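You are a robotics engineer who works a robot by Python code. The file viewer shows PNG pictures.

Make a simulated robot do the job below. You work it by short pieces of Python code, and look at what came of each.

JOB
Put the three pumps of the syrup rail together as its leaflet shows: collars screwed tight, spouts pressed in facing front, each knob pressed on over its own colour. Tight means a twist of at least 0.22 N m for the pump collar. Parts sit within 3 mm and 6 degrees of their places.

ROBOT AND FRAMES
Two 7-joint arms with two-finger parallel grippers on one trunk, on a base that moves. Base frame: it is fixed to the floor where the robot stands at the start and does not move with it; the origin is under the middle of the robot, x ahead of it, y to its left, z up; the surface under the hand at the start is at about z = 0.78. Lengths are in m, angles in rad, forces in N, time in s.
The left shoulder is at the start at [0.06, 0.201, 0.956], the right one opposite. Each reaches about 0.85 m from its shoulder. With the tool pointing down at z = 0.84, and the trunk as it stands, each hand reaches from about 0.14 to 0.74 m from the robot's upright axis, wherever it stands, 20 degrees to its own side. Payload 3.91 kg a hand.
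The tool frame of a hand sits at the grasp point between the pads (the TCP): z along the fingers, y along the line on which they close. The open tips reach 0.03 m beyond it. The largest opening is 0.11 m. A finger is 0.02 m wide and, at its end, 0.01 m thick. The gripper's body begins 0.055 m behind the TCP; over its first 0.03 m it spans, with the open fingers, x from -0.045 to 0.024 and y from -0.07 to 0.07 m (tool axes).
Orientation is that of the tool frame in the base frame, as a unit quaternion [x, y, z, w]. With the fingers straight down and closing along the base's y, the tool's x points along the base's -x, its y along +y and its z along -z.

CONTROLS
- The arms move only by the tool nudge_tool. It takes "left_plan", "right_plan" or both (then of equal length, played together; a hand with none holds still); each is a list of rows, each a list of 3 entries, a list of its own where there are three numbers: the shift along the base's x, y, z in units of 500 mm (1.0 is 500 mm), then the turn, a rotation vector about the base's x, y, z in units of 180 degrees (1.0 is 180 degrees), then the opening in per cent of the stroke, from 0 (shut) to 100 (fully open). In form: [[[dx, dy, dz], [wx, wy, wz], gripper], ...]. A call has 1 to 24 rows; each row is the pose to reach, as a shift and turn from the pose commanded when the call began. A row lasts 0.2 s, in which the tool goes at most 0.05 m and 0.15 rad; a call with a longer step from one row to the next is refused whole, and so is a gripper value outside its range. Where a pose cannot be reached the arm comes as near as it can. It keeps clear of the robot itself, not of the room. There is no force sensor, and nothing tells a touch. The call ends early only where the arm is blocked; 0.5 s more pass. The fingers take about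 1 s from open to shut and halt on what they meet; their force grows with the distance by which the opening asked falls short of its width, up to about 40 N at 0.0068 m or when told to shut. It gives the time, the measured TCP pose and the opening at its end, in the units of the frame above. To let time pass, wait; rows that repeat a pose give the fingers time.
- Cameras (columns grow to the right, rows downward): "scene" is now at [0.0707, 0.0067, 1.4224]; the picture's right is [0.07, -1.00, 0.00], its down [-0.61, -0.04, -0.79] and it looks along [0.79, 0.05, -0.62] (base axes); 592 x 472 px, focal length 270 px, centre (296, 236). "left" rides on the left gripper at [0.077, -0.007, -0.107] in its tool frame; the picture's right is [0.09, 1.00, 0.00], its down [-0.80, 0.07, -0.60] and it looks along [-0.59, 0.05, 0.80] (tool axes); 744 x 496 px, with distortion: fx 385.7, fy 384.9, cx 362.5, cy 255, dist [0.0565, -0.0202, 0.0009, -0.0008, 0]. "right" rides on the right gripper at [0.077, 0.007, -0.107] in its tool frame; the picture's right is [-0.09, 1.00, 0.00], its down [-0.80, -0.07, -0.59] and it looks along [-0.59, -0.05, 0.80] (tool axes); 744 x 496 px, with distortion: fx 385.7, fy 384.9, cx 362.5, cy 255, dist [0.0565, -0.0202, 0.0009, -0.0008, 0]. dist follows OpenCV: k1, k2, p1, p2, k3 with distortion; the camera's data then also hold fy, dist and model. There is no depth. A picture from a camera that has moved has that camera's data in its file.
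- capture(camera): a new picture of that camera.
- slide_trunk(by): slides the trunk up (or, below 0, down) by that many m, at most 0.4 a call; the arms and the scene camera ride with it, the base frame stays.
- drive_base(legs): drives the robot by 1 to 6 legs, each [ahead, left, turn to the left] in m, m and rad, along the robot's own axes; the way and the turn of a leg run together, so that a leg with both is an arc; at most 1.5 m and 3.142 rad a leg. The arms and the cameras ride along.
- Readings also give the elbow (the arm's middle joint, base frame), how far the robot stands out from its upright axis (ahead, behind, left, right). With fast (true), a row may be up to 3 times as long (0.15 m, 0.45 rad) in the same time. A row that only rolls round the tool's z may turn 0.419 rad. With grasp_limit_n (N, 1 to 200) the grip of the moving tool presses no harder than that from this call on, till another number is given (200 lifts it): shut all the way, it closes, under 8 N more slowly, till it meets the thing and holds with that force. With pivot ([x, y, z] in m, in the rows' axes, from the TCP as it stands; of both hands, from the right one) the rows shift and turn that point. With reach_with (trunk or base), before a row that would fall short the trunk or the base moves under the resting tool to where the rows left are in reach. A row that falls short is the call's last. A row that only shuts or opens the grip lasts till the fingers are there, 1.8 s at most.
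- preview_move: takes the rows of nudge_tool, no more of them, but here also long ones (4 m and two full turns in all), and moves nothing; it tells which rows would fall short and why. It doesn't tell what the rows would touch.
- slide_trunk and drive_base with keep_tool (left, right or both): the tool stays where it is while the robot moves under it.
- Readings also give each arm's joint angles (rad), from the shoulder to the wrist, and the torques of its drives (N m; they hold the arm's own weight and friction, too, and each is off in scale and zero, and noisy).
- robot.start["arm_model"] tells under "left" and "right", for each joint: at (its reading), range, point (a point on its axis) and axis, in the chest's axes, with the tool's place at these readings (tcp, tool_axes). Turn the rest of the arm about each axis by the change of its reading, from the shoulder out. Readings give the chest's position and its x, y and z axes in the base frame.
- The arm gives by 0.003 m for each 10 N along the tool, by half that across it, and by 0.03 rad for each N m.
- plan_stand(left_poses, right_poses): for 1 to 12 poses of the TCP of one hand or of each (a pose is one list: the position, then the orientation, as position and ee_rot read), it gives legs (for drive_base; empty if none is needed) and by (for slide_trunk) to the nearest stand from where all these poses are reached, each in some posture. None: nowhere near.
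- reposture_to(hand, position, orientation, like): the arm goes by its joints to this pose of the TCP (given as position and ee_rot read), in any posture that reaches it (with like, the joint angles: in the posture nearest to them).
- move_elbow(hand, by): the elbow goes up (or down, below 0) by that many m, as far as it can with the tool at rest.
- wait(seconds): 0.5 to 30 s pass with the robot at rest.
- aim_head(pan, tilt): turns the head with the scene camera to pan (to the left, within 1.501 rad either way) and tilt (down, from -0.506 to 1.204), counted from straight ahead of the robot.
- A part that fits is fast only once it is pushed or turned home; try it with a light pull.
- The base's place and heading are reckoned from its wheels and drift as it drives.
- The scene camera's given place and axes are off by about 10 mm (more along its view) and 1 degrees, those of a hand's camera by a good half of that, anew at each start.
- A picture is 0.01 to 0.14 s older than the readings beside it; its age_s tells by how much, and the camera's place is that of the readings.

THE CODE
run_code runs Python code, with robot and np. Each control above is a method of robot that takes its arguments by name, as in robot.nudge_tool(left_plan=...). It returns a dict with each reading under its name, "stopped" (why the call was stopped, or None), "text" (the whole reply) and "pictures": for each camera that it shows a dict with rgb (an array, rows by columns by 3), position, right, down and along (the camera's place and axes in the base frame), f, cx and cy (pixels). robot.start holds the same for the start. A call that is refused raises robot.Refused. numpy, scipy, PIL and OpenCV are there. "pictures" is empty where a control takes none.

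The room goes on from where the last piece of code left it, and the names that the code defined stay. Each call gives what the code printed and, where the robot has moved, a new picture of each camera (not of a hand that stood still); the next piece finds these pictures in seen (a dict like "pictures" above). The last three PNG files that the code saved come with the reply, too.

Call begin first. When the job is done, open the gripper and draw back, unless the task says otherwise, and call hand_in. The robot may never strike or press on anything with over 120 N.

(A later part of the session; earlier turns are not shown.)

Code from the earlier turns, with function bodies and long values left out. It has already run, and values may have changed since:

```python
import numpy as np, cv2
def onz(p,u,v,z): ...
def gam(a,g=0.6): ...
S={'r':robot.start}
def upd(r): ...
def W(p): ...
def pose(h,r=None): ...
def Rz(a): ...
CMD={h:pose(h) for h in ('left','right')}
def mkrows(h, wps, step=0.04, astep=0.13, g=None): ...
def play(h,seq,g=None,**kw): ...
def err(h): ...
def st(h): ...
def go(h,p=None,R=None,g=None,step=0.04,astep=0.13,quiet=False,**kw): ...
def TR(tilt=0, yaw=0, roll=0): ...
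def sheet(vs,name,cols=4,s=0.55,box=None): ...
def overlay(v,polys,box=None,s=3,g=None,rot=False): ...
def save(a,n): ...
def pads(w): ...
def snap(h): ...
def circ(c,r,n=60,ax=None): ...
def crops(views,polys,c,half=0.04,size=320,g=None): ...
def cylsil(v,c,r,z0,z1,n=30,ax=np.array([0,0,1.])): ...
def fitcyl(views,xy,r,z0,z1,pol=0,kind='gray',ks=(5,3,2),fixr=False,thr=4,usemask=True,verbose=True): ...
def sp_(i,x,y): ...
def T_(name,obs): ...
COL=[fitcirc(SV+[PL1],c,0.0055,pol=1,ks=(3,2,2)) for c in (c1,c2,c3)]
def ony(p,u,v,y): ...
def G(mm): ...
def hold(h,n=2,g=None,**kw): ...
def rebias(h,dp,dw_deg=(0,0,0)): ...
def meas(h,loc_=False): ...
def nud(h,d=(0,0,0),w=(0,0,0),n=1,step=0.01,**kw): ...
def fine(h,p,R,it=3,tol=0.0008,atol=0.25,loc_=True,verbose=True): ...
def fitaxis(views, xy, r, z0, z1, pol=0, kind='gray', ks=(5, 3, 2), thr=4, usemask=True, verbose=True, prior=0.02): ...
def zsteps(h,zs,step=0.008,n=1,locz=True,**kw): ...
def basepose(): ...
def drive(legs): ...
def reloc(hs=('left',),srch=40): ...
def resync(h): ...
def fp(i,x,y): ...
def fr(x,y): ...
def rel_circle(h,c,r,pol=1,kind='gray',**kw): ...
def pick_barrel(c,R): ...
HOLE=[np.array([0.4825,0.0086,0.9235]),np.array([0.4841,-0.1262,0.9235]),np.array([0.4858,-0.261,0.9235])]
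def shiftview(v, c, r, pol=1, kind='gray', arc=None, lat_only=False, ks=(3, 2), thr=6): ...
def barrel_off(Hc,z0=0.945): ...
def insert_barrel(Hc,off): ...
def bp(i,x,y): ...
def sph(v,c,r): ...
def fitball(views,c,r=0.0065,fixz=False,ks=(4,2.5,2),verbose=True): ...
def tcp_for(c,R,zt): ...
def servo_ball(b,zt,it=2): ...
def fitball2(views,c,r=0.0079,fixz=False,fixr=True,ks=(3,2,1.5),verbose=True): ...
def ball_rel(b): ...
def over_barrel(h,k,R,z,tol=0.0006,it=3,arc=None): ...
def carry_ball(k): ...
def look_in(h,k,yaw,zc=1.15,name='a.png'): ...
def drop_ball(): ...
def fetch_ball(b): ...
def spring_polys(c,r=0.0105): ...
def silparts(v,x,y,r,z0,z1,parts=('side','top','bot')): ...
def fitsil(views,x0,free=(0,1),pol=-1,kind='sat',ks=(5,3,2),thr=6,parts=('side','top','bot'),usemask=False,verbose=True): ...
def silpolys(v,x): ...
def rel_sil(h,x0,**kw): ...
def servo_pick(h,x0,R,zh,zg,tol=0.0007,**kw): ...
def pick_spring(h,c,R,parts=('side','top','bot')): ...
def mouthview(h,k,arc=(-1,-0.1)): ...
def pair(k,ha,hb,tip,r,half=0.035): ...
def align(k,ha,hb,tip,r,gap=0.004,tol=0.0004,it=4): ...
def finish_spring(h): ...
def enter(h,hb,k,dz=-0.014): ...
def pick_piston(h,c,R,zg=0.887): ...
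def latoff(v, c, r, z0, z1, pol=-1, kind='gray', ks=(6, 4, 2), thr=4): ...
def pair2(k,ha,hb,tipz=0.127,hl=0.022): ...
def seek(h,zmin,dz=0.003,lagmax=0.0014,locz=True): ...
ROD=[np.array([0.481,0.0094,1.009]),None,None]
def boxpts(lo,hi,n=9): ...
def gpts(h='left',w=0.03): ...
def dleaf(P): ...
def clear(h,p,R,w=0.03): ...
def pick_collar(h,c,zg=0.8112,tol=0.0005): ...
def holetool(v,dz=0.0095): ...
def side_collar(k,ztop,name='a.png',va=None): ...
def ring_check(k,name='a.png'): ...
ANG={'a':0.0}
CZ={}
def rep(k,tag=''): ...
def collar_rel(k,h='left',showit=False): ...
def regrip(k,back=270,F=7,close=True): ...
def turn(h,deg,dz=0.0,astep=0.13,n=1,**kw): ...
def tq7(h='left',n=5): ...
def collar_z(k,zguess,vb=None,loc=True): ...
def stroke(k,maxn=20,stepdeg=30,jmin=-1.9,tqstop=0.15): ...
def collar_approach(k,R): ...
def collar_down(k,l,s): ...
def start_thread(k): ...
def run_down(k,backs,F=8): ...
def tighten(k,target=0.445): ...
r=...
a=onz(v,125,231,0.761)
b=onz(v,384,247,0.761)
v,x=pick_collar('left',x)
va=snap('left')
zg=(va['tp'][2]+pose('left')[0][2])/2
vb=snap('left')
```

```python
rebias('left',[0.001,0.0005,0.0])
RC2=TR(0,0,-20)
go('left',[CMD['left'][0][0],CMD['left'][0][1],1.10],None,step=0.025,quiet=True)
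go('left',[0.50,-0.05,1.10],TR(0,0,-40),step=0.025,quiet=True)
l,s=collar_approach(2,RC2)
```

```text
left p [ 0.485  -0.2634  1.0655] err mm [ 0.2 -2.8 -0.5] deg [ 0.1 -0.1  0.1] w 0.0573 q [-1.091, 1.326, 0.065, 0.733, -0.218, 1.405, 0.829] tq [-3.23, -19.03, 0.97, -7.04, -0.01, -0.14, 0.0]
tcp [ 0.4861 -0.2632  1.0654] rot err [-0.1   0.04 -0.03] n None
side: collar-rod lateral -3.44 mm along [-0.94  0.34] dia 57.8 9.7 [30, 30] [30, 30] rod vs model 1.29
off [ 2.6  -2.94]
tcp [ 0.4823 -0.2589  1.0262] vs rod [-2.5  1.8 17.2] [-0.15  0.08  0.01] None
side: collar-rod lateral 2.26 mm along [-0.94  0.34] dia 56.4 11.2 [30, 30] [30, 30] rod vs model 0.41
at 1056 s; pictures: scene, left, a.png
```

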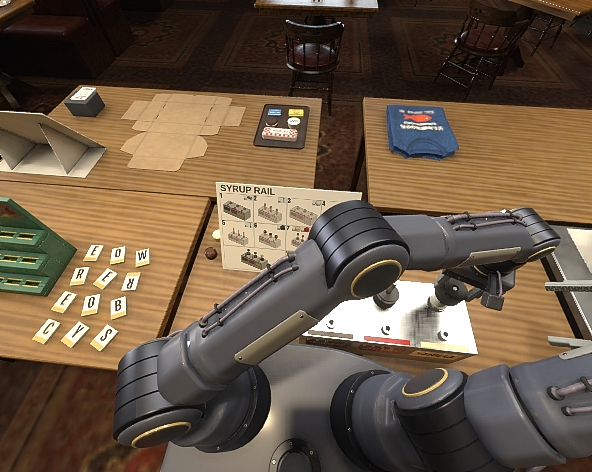

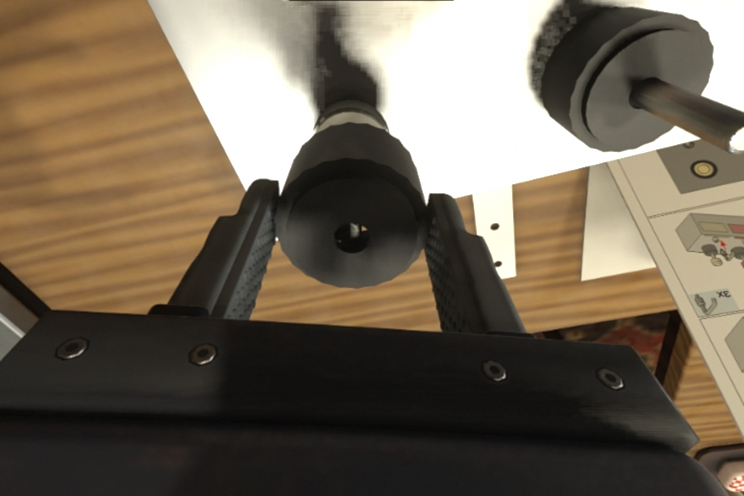

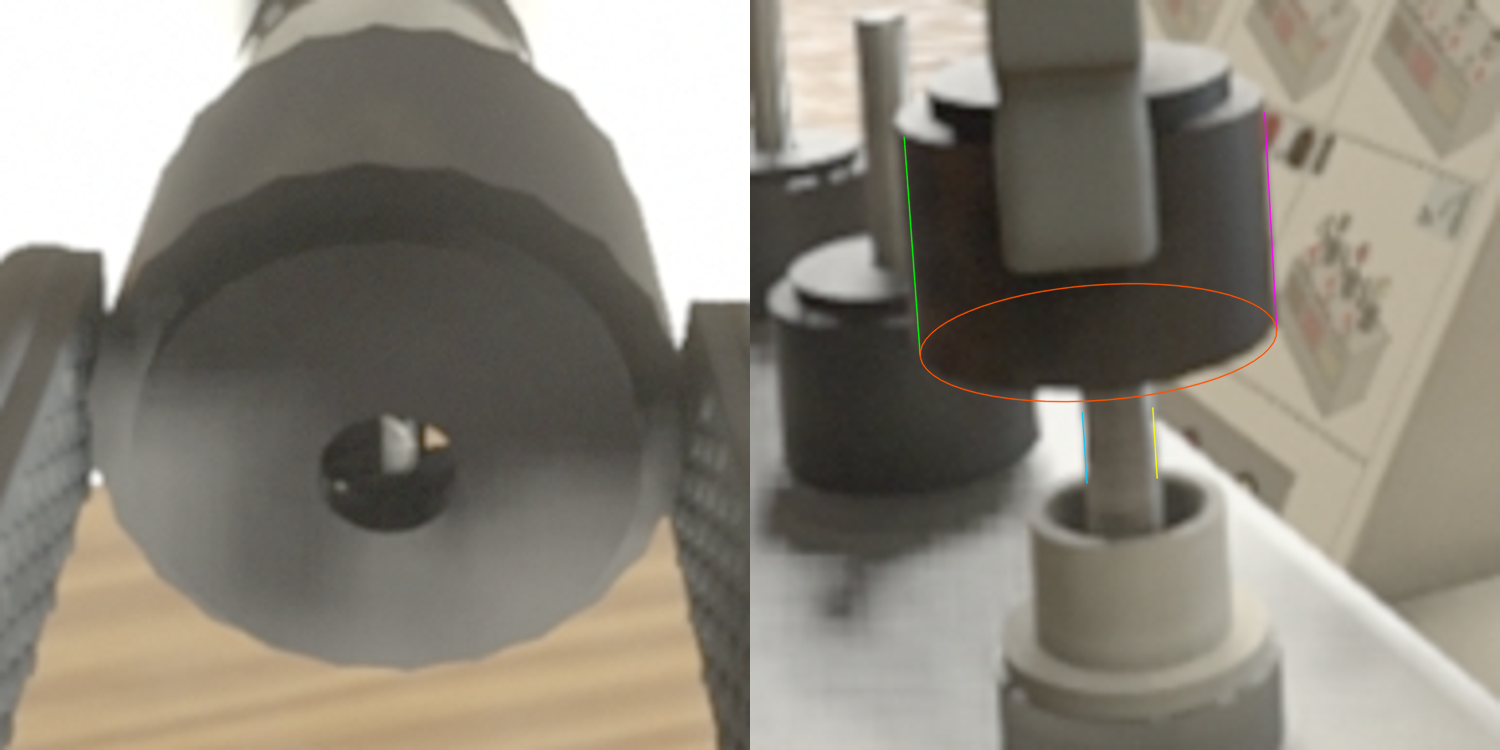

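```python
nud('left',[0.0014,-0.0025,0],n=2)
pm,Rm,va=meas('left',True); print('tcp',pm.round(4),'vs rod',((pm-ROD[2])*1000).round(1),va.get('n'))
l,s=side_collar(2,pm[2]-0.0105,va=va)
```

```text
tcp [ 0.4837 -0.2619  1.0275] vs rod [-1.  -1.3 18.5] None
side: collar-rod lateral -0.18 mm along [-0.94  0.34] dia 57.3 11.2 [30, 30] [28, 28] rod vs model 0.44
at 1056 s; pictures: scene, left, a.png
```

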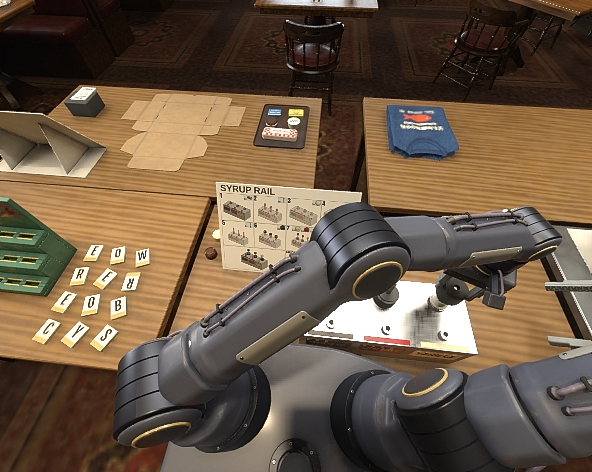

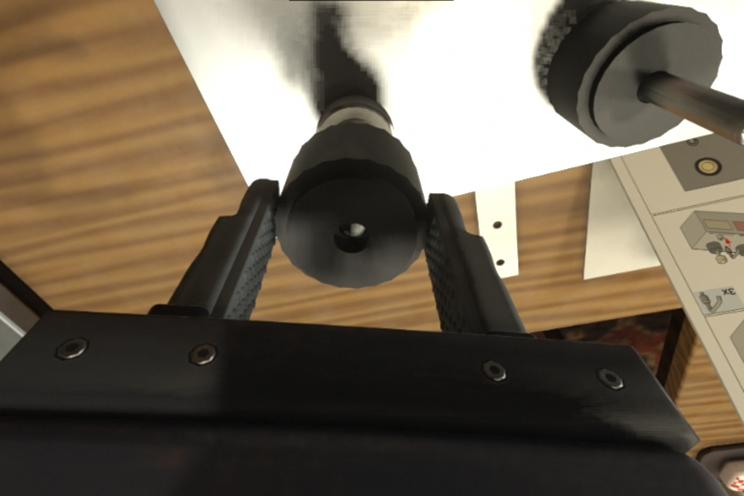

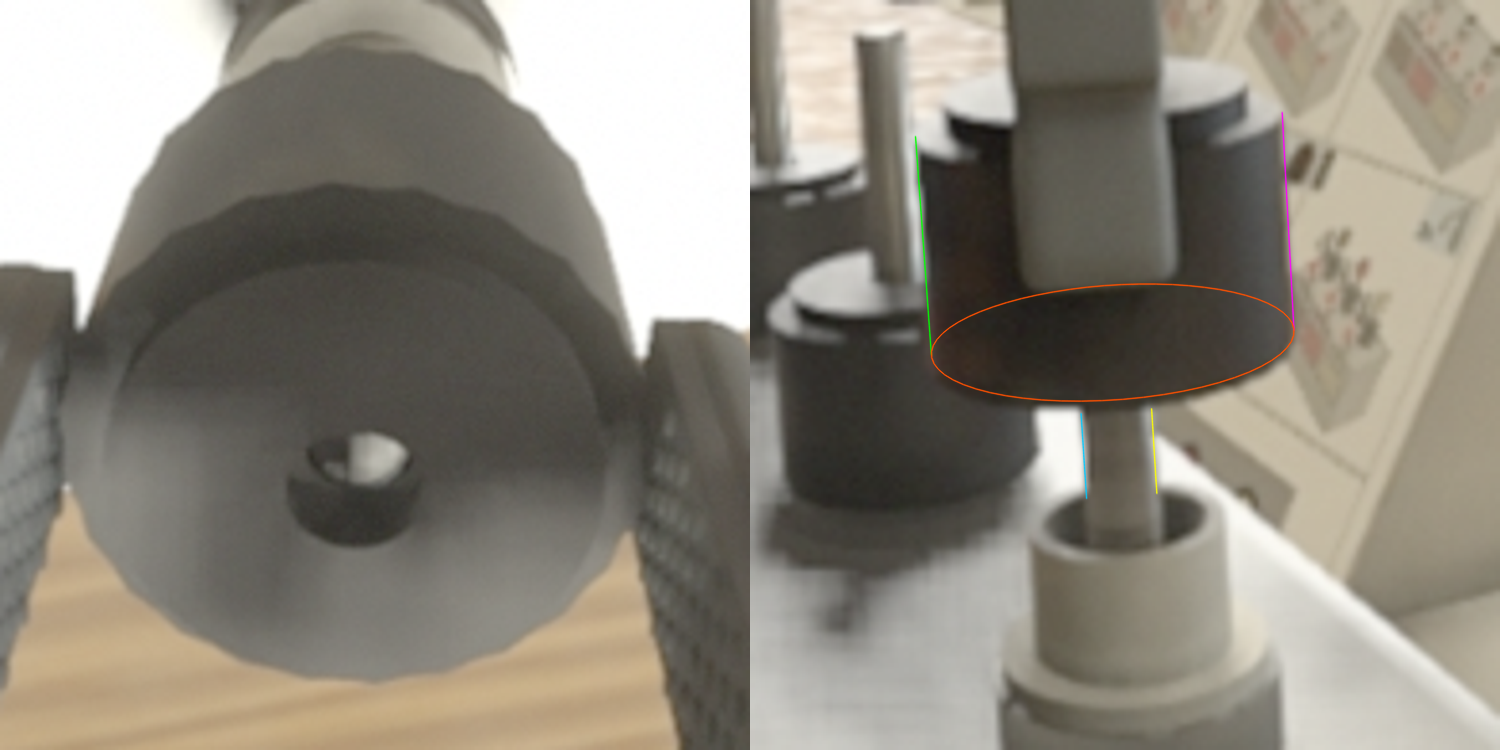

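```python
l,s,pm,Rm=collar_down(2,l,s)
```

```text
bias 0.2
cmd z 1.0246 meas [ 0.4846 -0.2614  1.0245] lag -0.0 n 0 tq [-3.38, -19.0, 1.19, -6.67, -0.01, -0.15, 0.0] w 0.0573
cmd z 1.0216 meas [ 0.4841 -0.2617  1.0206] lag -1.0 n 0 tq [-3.41, -18.87, 1.21, -7.1, -0.01, -0.03, -0.02] w 0.0573
cmd z 1.0186 meas [ 0.4841 -0.2619  1.0184] lag -0.2 n 0 tq [-3.81, -19.01, 1.23, -6.6, -0.04, -0.15, 0.04] w 0.0573
cmd z 1.0156 meas [ 0.4835 -0.2619  1.0141] lag -1.4 n 0 tq [-3.26, -18.96, 1.16, -7.37, 0.0, -0.02, -0.02] w 0.0573
cmd z 1.0066 meas [ 0.4832 -0.2624  1.0061] lag -0.4 n 0 tq [-3.43, -19.41, 1.29, -7.07, 0.01, 0.03, 0.01] w 0.0573
cmd z 0.9976 meas [ 0.4834 -0.2607  0.9951] lag -2.5 n 0 tq [-3.25, -18.89, 1.34, -6.86, -0.03, -0.13, -0.05] w 0.0573
cmd z 0.9886 meas [ 0.4825 -0.2618  0.9879] lag -0.7 n 0 tq [-3.72, -18.81, 1.15, -7.08, 0.02, 0.08, -0.02] w 0.0573
tcp [ 0.4825 -0.2618  0.9879] vs hole [-3.3 -0.8] n 0 tilt [0.06 0.1 ]
side: collar-ring lateral 1.90 mm along [-0.94  0.34] dia 56.6 45.8 [30, 30] [30, 30] ring vs model 0.75
at 1062 s; pictures: scene, left, a.png
```

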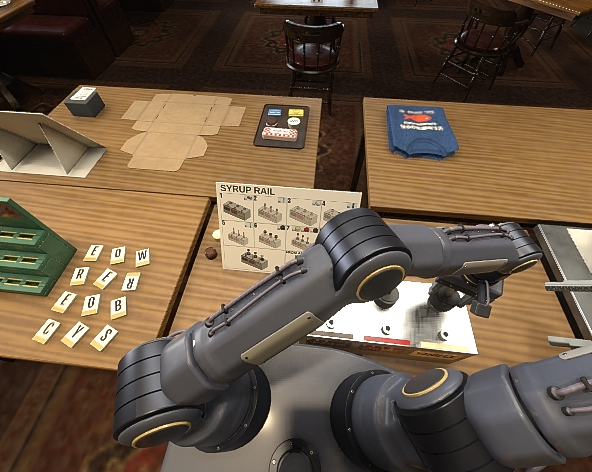

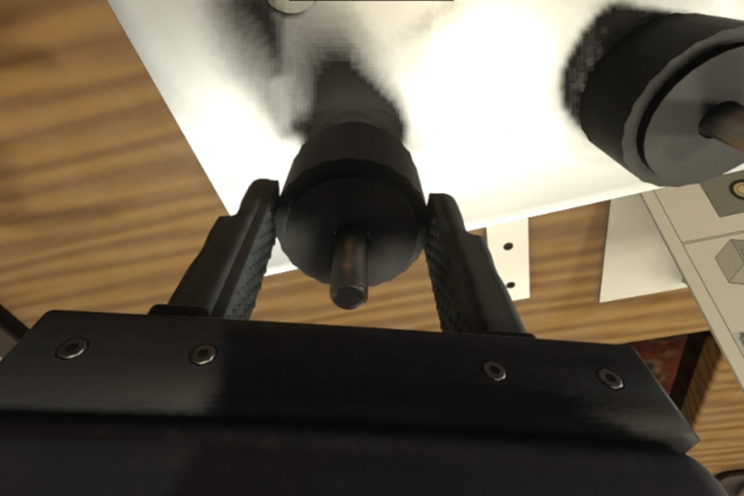

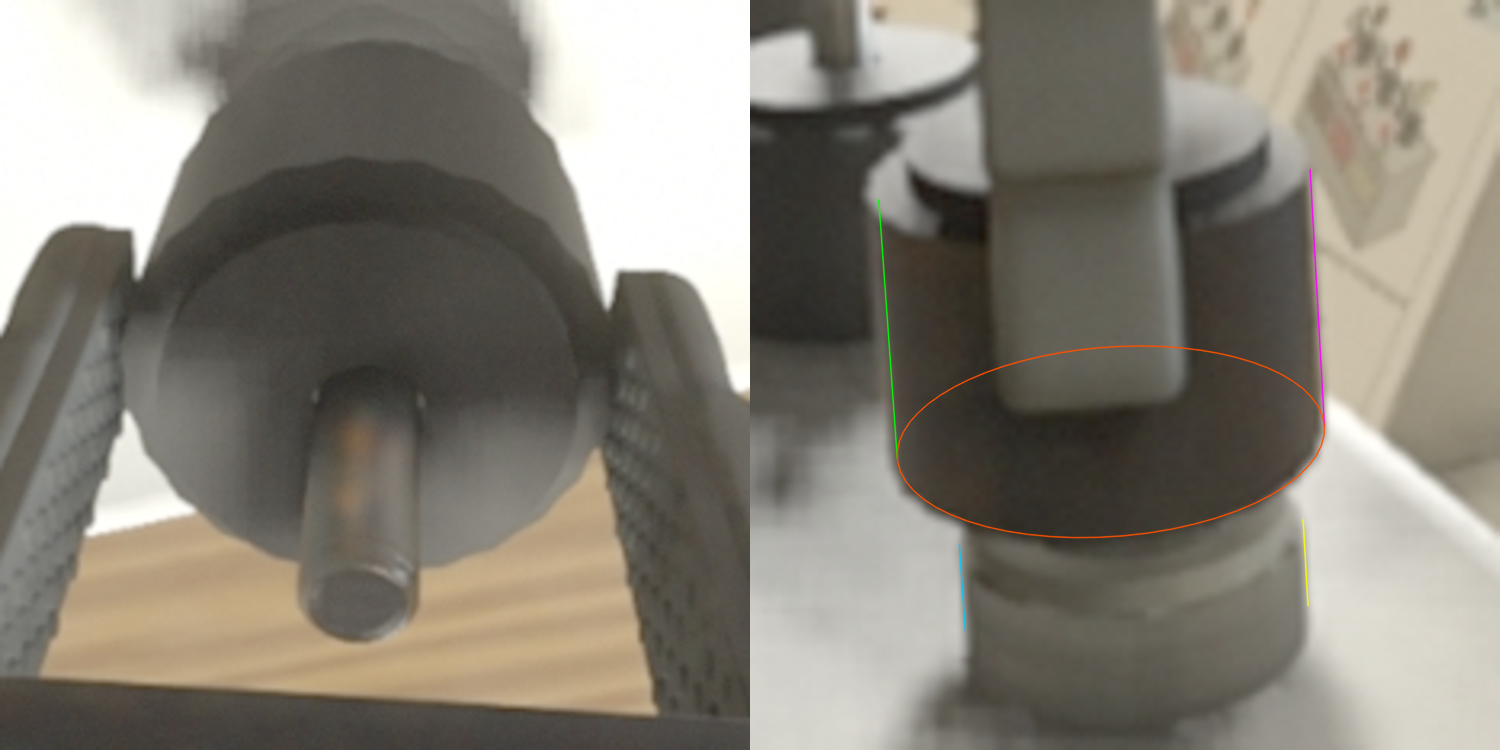

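```python
nud('left',[0.0016,-0.0005,-0.003],step=0.003,n=2)
l,s,pm,Rm=ring_check(2,'b.png')
assert abs(l)<0.002
nud('left',[-0.8*l*s[0],-0.8*l*s[1],-0.005],step=0.003,n=1)
ok,v=seek('left',0.968,dz=0.002,lagmax=0.001)
print(ok)
CZ[2]=0.9205; ANG['a']=0; vb,P=rep(2)
va=snap('left')
sheet(crops([va],[],[*ROD[2][:2],0.96],0.045,750,0.5)+[np.ascontiguousarray(i[::-1,::-1]) for i in crops([vb],[P],[*ROD[2][:2],0.94],0.05,750,0.6)],'a.png',cols=2,s=1)
```

```text
tcp [ 0.4843 -0.2617  0.984 ] vs hole [-1.5 -0.7] n 0 tilt [0.09 0.09]
side: collar-ring lateral -0.13 mm along [-0.94  0.34] dia 56.8 45.7 [30, 30] [30, 30] ring vs model 0.77
cmd z 0.9786 meas [ 0.4846 -0.2624  0.9777] lag -0.9 n 0 tq [-3.61, -19.17, 1.23, -6.64, -0.02, -0.1, 0.01] w 0.0573
cmd z 0.9766 meas [ 0.4853 -0.2609  0.9758] lag -0.8 n 0 tq [-3.84, -18.98, 1.41, -7.08, -0.05, 0.06, -0.05] w 0.0573
cmd z 0.9746 meas [ 0.4851 -0.2624  0.9732] lag -1.4 n 0 tq [-3.44, -19.1, 1.03, -6.64, -0.05, -0.13, -0.01] w 0.0573
cmd z 0.9726 meas [ 0.4849 -0.262   0.972 ] lag -0.6 n 0 tq [-3.96, -17.71, 0.72, -6.53, -0.14, -0.31, 0.04] w 0.0573
cmd z 0.9706 meas [ 0.4849 -0.262   0.972 ] lag 1.4 n 0 tq [-3.32, -16.57, 0.97, -6.1, 0.02, -0.28, 0.04] w 0.0573
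True
 ang 0 collar z 0.9205 lat 0.0 n 40 tcp [ 0.4851 -0.2626  0.9725] err [ 0.2 -2.   1.9] [ 0.1 -0.   0.1] j7 0.84 tq [-3.32, -16.57, 0.97, -6.1, 0.02, -0.28, 0.04] w 0.0573
at 1067 s; pictures: scene, left, b.png, a.png
```

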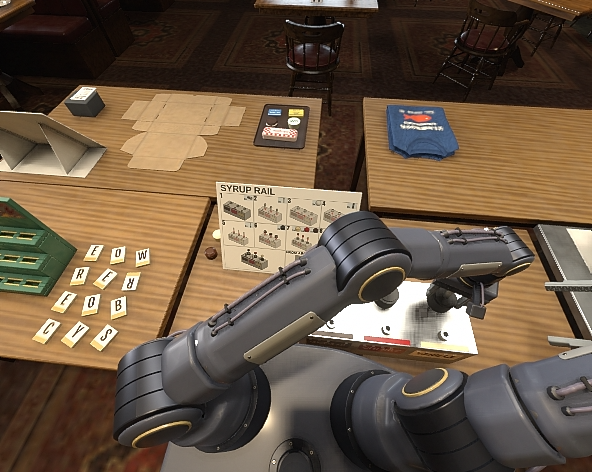

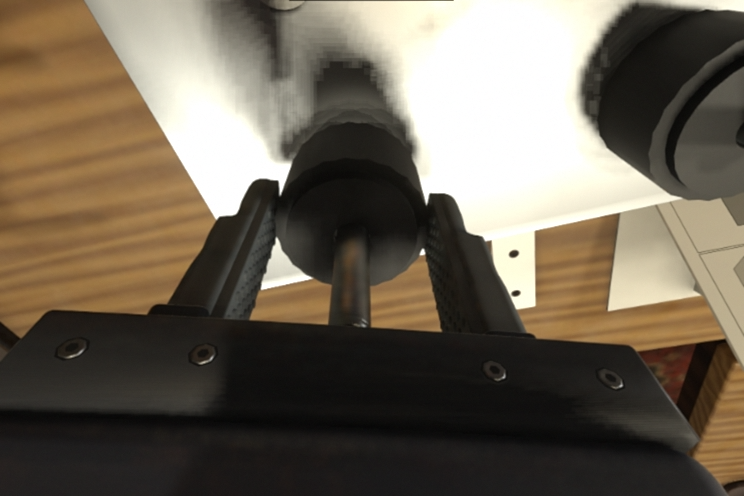

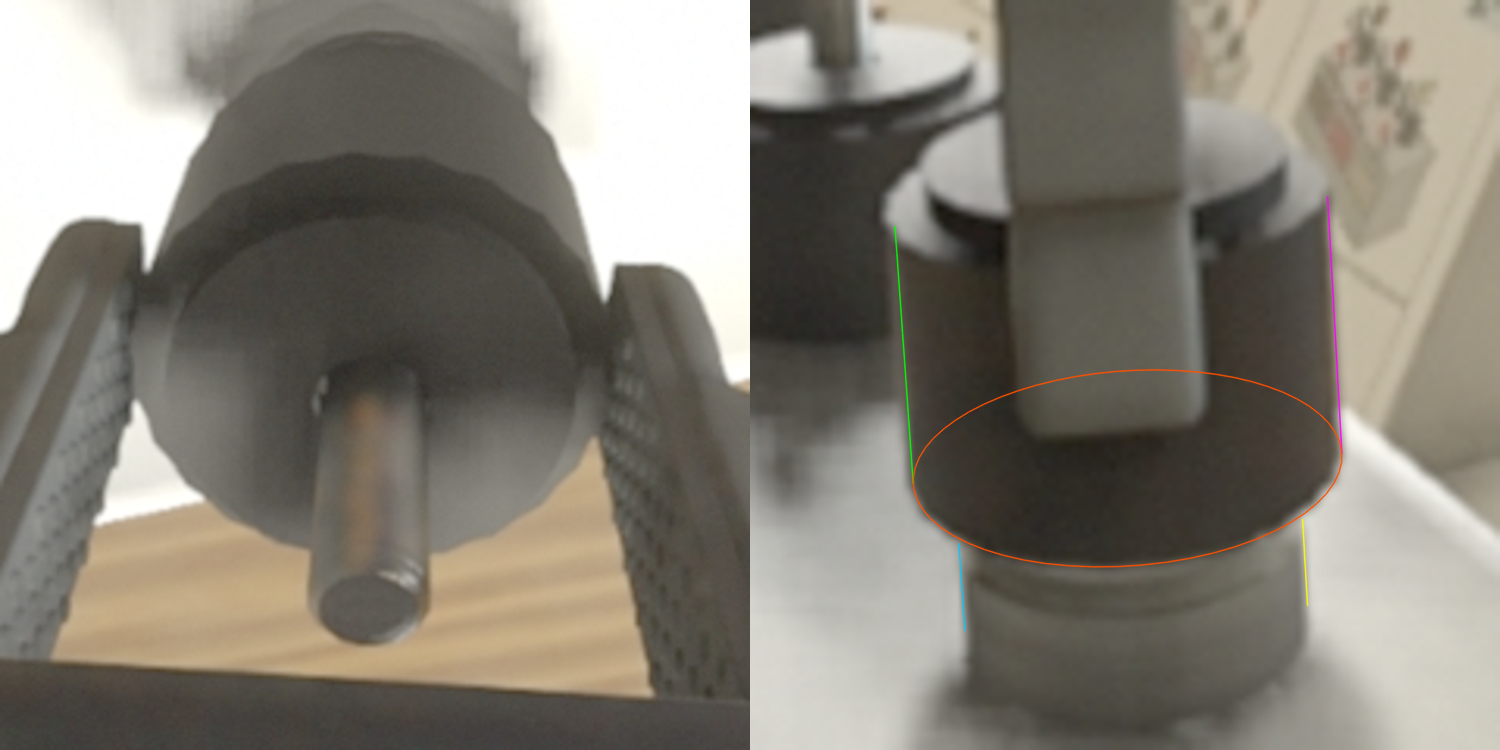

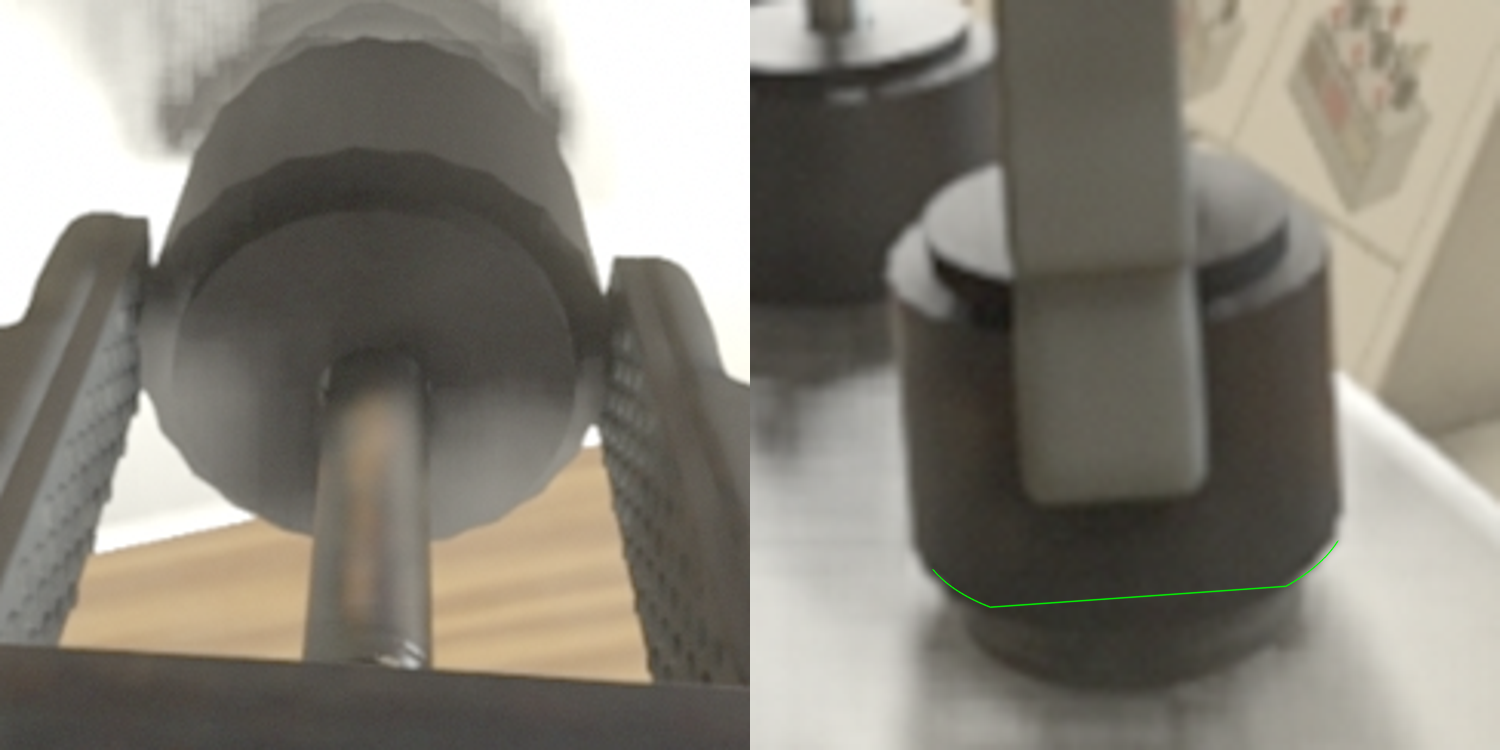

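```python
TOFF=np.array([-0.001,0,0])
def turn(h,deg,dz=0.0,astep=0.13,n=1,**kw):
    m=int(np.ceil(abs(deg)/120-1e-9))
    for j in range(m):
        p0,R0=CMD[h]; R1=Rz(deg/m)@R0
        seq=mkrows(h,[(p0+R0@TOFF-R1@TOFF+[0,0,dz/m],R1)],step=0.004,astep=astep)
        if j==m-1: seq+=[seq[-1]]*n
        r=play(h,seq,**kw)
        e,w=err(h)
        if abs(np.degrees(w[2]))>5: print(r['text']); raise RuntimeError('roll fell short')
    return r
print(start_thread(2)); print('elbow',W(S['r']['left_elbow']).round(3)); st('left')
```

```text
ang 30 collar z 0.9202 lat 0.0 n 40 tcp [ 0.4854 -0.2622  0.9723] err [ 0.2 -2.   1.5] [ 0.  -0.1  0.2] j7 0.36 tq [-2.75, -16.81, 1.16, -4.93, -0.17, 0.24, -0.07] w 0.0573
 ang 60 collar z 0.9198 lat 0.0 n 39 tcp [ 0.4849 -0.262   0.9716] err [-0.8 -2.   0.9] [ 0.1 -0.1 -0. ] j7 -0.13 tq [-2.77, -17.1, 1.43, -6.16, -0.39, -0.53, -0.04] w 0.0573
 ang 90 collar z 0.9197 lat 0.0 n 39 tcp [ 0.4853 -0.262   0.9714] err [-0.9 -2.   0.8] [ 0.1 -0.1  0.3] j7 -0.60 tq [-3.19, -16.04, 2.07, -4.61, -0.11, 0.39, -0.09] w 0.0573
sank mm 0.79
 ang 120 collar z 0.9202 lat 0.0 n 21 tcp [ 0.4868 -0.2621  0.9702] err [ 0.2 -1.7 -0.1] [-0.1 -0.2 -0.1] j7 -1.10 tq [-3.86, -17.89, 3.21, -5.41, 0.02, -0.26, -0.07] w 0.0576
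 ang 150 collar z 0.9203 lat 0.0 n 20 tcp [ 0.487  -0.2626  0.97  ] err [ 0.2 -1.7 -0.1] [-0.1 -0.  -0.1] j7 -1.60 tq [-3.42, -17.14, 3.06, -5.17, -0.11, -0.13, -0.07] w 0.0576
range
elbow [0.424 0.032 1.264]
left p [ 0.487  -0.2626  0.97  ] err mm [ 0.2 -1.7 -0.1] deg [-0.1 -0.  -0.1] w 0.0576 q [-0.899, 1.475, 0.478, 0.836, -0.689, 1.278, -1.602] tq [-3.42, -17.14, 3.06, -5.17, -0.11, -0.13, -0.07]
at 1075 s; pictures: scene, left
```

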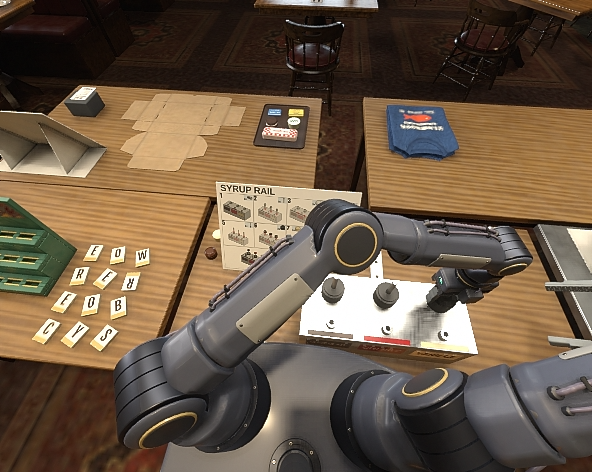

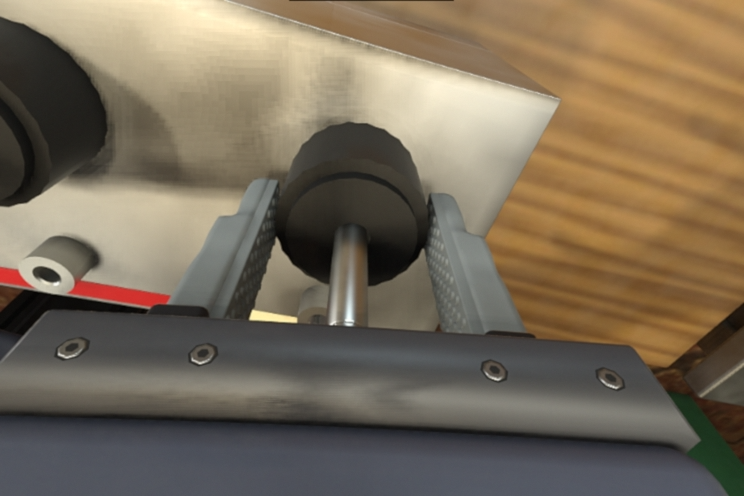

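```python
TOFF=np.zeros(3)
HOLE=[np.array(h,float) for h in HOLE]; HOLE2_old=HOLE[2].copy(); HOLE[2][:2]+=0.00076*np.array([-0.94,0.34])
CZ[2]=0.9192; rep(2)
run_down(2,[247.5,225,225])
va=snap('left'); z,lat,n,vb,P=collar_z(2,CZ[2])
sheet(crops([va],[],[*ROD[2][:2],0.96],0.045,750,0.5)+[np.ascontiguousarray(i[::-1,::-1]) for i in crops([vb],[P],[*ROD[2][:2],0.94],0.05,750,0.6)],'a.png',cols=2,s=1)
```

```text
ang 150 collar z 0.9189 lat 0.0 n 40 tcp [ 0.487  -0.2626  0.97  ] err [ 0.2 -1.7 -0.1] [-0.1 -0.  -0.1] j7 -1.60 tq [-3.42, -17.14, 3.06, -5.17, -0.11, -0.13, -0.07] w 0.0576
   collar rel mm [-1.5 -0.2  1.9]
   collar rel mm [-0.3 -0.4 -0.1]
regrip ang 150 collar z 0.9186 lat 0.0 n 37 tcp [ 0.4849 -0.2627  0.9712] err [-0.8 -1.8 -0.2] [ 0.2  0.1 -0. ] j7 2.41 tq [-3.52, -19.17, 0.27, -7.01, 0.16, -0.16, 0.0] w 0.0532
 ang 180 collar z 0.9189 lat 0.0 n 38 tcp [ 0.4848 -0.2626  0.9709] err [-1.  -1.6 -0.3] [ 0.   0.  -0.1] j7 1.93 tq [-2.46, -19.61, 0.48, -5.91, -0.16, 0.51, -0.08] w 0.0532
 ang 210 collar z 0.9185 lat 0.0 n 38 tcp [ 0.4848 -0.2625  0.9707] err [-0.9 -1.6 -0.2] [ 0.   0.1 -0.4] j7 1.44 tq [-2.24, -19.63, 0.01, -7.87, -0.49, -0.48, -0.05] w 0.0532
 ang 240 collar z 0.9179 lat 0.0 n 37 tcp [ 0.4858 -0.2625  0.9698] err [ 0.  -1.5 -0.9] [ 0.3  0.2 -0.2] j7 0.96 tq [-2.38, -19.8, 0.56, -7.67, -0.49, -0.54, -0.03] w 0.0532
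 ang 270 collar z 0.9177 lat 0.0 n 37 tcp [ 0.4859 -0.2624  0.9696] err [ 0.1 -1.5 -0.8] [0.2 0.2 0.1] j7 0.48 tq [-2.19, -19.45, 0.76, -7.7, -0.67, -0.24, -0.08] w 0.0532
 ang 300 collar z 0.9174 lat 0.0 n 38 tcp [ 0.4858 -0.2624  0.9693] err [ 0.1 -1.4 -0.9] [-0.1 -0.  -0.3] j7 -0.01 tq [-2.98, -18.09, 1.73, -5.84, -0.21, -0.17, -0.02] w 0.0532
 ang 330 collar z 0.9171 lat 0.0 n 38 tcp [ 0.4861 -0.2616  0.9701] err [ 0.4 -0.7  0.2] [ 0.1 -0.   0.1] j7 -0.48 tq [-3.79, -19.27, 2.87, -6.19, -0.06, -0.48, -0.04] w 0.0532
 ang 360 collar z 0.9169 lat 0.0 n 38 tcp [ 0.4861 -0.2616  0.9698] err [ 0.4 -0.7  0.1] [0. 0. 0.] j7 -0.98 tq [-3.59, -19.21, 3.12, -6.36, -0.18, -0.24, -0.04] w 0.0532
 ang 390 collar z 0.9170 lat 0.0 n 37 tcp [ 0.4854 -0.2628  0.9693] err [-0.4 -1.8 -0.1] [0.  0.  0.1] j7 -1.47 tq [-3.86, -19.19, 3.6, -5.46, 0.0, -0.25, -0.06] w 0.0532
 ang 398 collar z 0.9161 lat 0.0 n 37 tcp [ 0.4854 -0.2629  0.9693] err [-0.3 -1.9 -0.1] [ 0.1 -0.1  0.3] j7 -1.59 tq [-3.95, -18.92, 3.64, -5.89, -0.16, -0.34, -0.06] w 0.0532
count elbow [0.422 0.032 1.264]
   collar rel mm [-0.4 -0.   0. ]
regrip ang 398 collar z 0.9166 lat 0.0 n 40 tcp [ 0.4874 -0.2625  0.9684] err [ 1.7 -1.5 -1. ] [ 0.2  0.  -0. ] j7 2.05 tq [-2.81, -19.51, -0.44, -6.5, -0.26, 0.11, -0.01] w 0.0533
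 ang 428 collar z 0.9168 lat 0.0 n 37 tcp [ 0.4873 -0.2625  0.9682] err [ 1.6 -1.6 -0.9] [ 0.2 -0.  -0.2] j7 1.57 tq [-2.89, -19.97, 0.94, -7.03, -0.05, -0.56, -0.05] w 0.0533
 ang 458 collar z 0.9161 lat 0.0 n 40 tcp [ 0.4872 -0.2624  0.9679] err [ 1.5 -1.4 -1. ] [ 0.2 -0.2 -0.2] j7 1.09 tq [-3.02, -19.24, 1.08, -6.46, -0.12, 0.61, -0.05] w 0.0533
 ang 488 collar z 0.9158 lat 0.0 n 40 tcp [ 0.4849 -0.2621  0.9685] err [-0.9 -1.1 -0.1] [ 0.  -0.3  0.1] j7 0.61 tq [-3.48, -19.54, 2.12, -7.08, 0.01, -0.24, -0.07] w 0.0533
 ang 518 collar z 0.9155 lat 0.0 n 40 tcp [ 0.485  -0.262   0.9683] err [-0.8 -1.1 -0.1] [ 0.1 -0.1 -0. ] j7 0.12 tq [-3.09, -20.24, 1.81, -7.68, -0.36, -0.41, -0.06] w 0.0533
 ang 548 collar z 0.9157 lat 0.0 n 39 tcp [ 0.485  -0.2621  0.968 ] err [-0.7 -1.2 -0.1] [ 0.3 -0.   0.3] j7 -0.37 tq [-3.55, -19.41, 2.44, -6.56, -0.2, -0.56, -0.06] w 0.0533
 ang 578 collar z 0.9150 lat 0.0 n 40 tcp [ 0.4842 -0.2634  0.967 ] err [-1.5 -2.5 -0.9] [ 0.2  0.  -0.2] j7 -0.85 tq [-3.66, -19.18, 3.24, -6.37, -0.17, -0.15, -0.02] w 0.0533
 ang 608 collar z 0.9152 lat 0.0 n 39 tcp [ 0.4843 -0.2635  0.9668] err [-1.5 -2.5 -0.8] [ 0.3  0.  -0.1] j7 -1.35 tq [-4.69, -22.27, 3.85, -7.0, 0.07, 0.01, 0.0] w 0.0533
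 ang 622 collar z 0.9149 lat 0.0 n 40 tcp [ 0.4843 -0.2635  0.967 ] err [-1.5 -2.5 -0.5] [ 0.2  0.1 -0.1] j7 -1.59 tq [-4.76, -22.26, 4.76, -7.45, -0.08, -0.31, -0.05] w 0.0533
count elbow [0.427 0.033 1.265]
   collar rel mm [-0.4 -1.  -0.6]
   collar rel mm [-0.5 -0.8 -0.7]
   collar rel mm [0.6 0.5 0.1]
regrip ang 622 collar z 0.9147 lat 0.0 n 40 tcp [ 0.4841 -0.2634  0.966 ] err [-1.  -1.1 -0.5] [ 0.2  0.  -0.1] j7 2.05 tq [-3.52, -19.12, 0.18, -7.16, 0.08, -0.31, -0.04] w 0.0532
 ang 652 collar z 0.9146 lat 0.0 n 40 tcp [ 0.4837 -0.2629  0.9658] err [-1.4 -0.6 -0.5] [ 0.3 -0.1  0.2] j7 1.57 tq [-3.36, -20.0, 0.99, -7.41, -0.04, -0.47, -0.05] w 0.0532
 ang 682 collar z 0.9142 lat 0.0 n 40 tcp [ 0.4847 -0.2622  0.9658] err [-0.4  0.1 -0.2] [0.2 0.  0.1] j7 1.09 tq [-3.9, -19.68, 1.92, -8.21, 0.07, -1.1, -0.08] w 0.0531
 ang 712 collar z 0.9139 lat 0.0 n 39 tcp [ 0.485  -0.2617  0.9656] err [-0.2  0.5 -0.2] [0.4 0.  0.2] j7 0.61 tq [-4.86, -19.79, 2.96, -8.93, 0.24, -1.67, -0.08] w 0.0532
 ang 742 collar z 0.9137 lat 0.0 n 40 tcp [ 0.4852 -0.2614  0.9652] err [ 0.   0.8 -0.3] [ 0.2 -0.1 -0.2] j7 0.12 tq [-5.68, -19.59, 4.04, -7.43, 0.57, -1.49, -0.08] w 0.0531
 ang 772 collar z 0.9136 lat 0.0 n 40 tcp [ 0.4865 -0.262   0.9657] err [1.3 0.2 0.4] [ 0.4 -0.3 -0.2] j7 -0.37 tq [-5.63, -19.33, 4.4, -7.68, 0.43, -1.48, -0.08] w 0.0531
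 ang 802 collar z 0.9132 lat 0.0 n 40 tcp [ 0.487  -0.2622  0.9654] err [ 1.9 -0.   0.4] [ 0.2 -0.3  0.1] j7 -0.85 tq [-5.24, -19.21, 4.27, -6.66, 0.4, -0.72, -0.06] w 0.0531
 ang 832 collar z 0.9134 lat 0.0 n 36 tcp [ 0.4864 -0.2621  0.9654] err [1.3 0.1 0.6] [ 0.2 -0.1  0.1] j7 -1.35 tq [-6.41, -18.65, 5.06, -6.13, 0.7, -0.8, -0.03] w 0.0531
 ang 848 collar z 0.9130 lat 0.0 n 40 tcp [ 0.4864 -0.2624  0.9653] err [ 1.3 -0.1  0.7] [ 0.1 -0.2  0.1] j7 -1.60 tq [-5.29, -19.47, 4.63, -6.32, 0.18, -1.05, -0.02] w 0.0531
count elbow [0.422 0.029 1.262]
at 1133 s; pictures: scene, left, b.png, a.png
```

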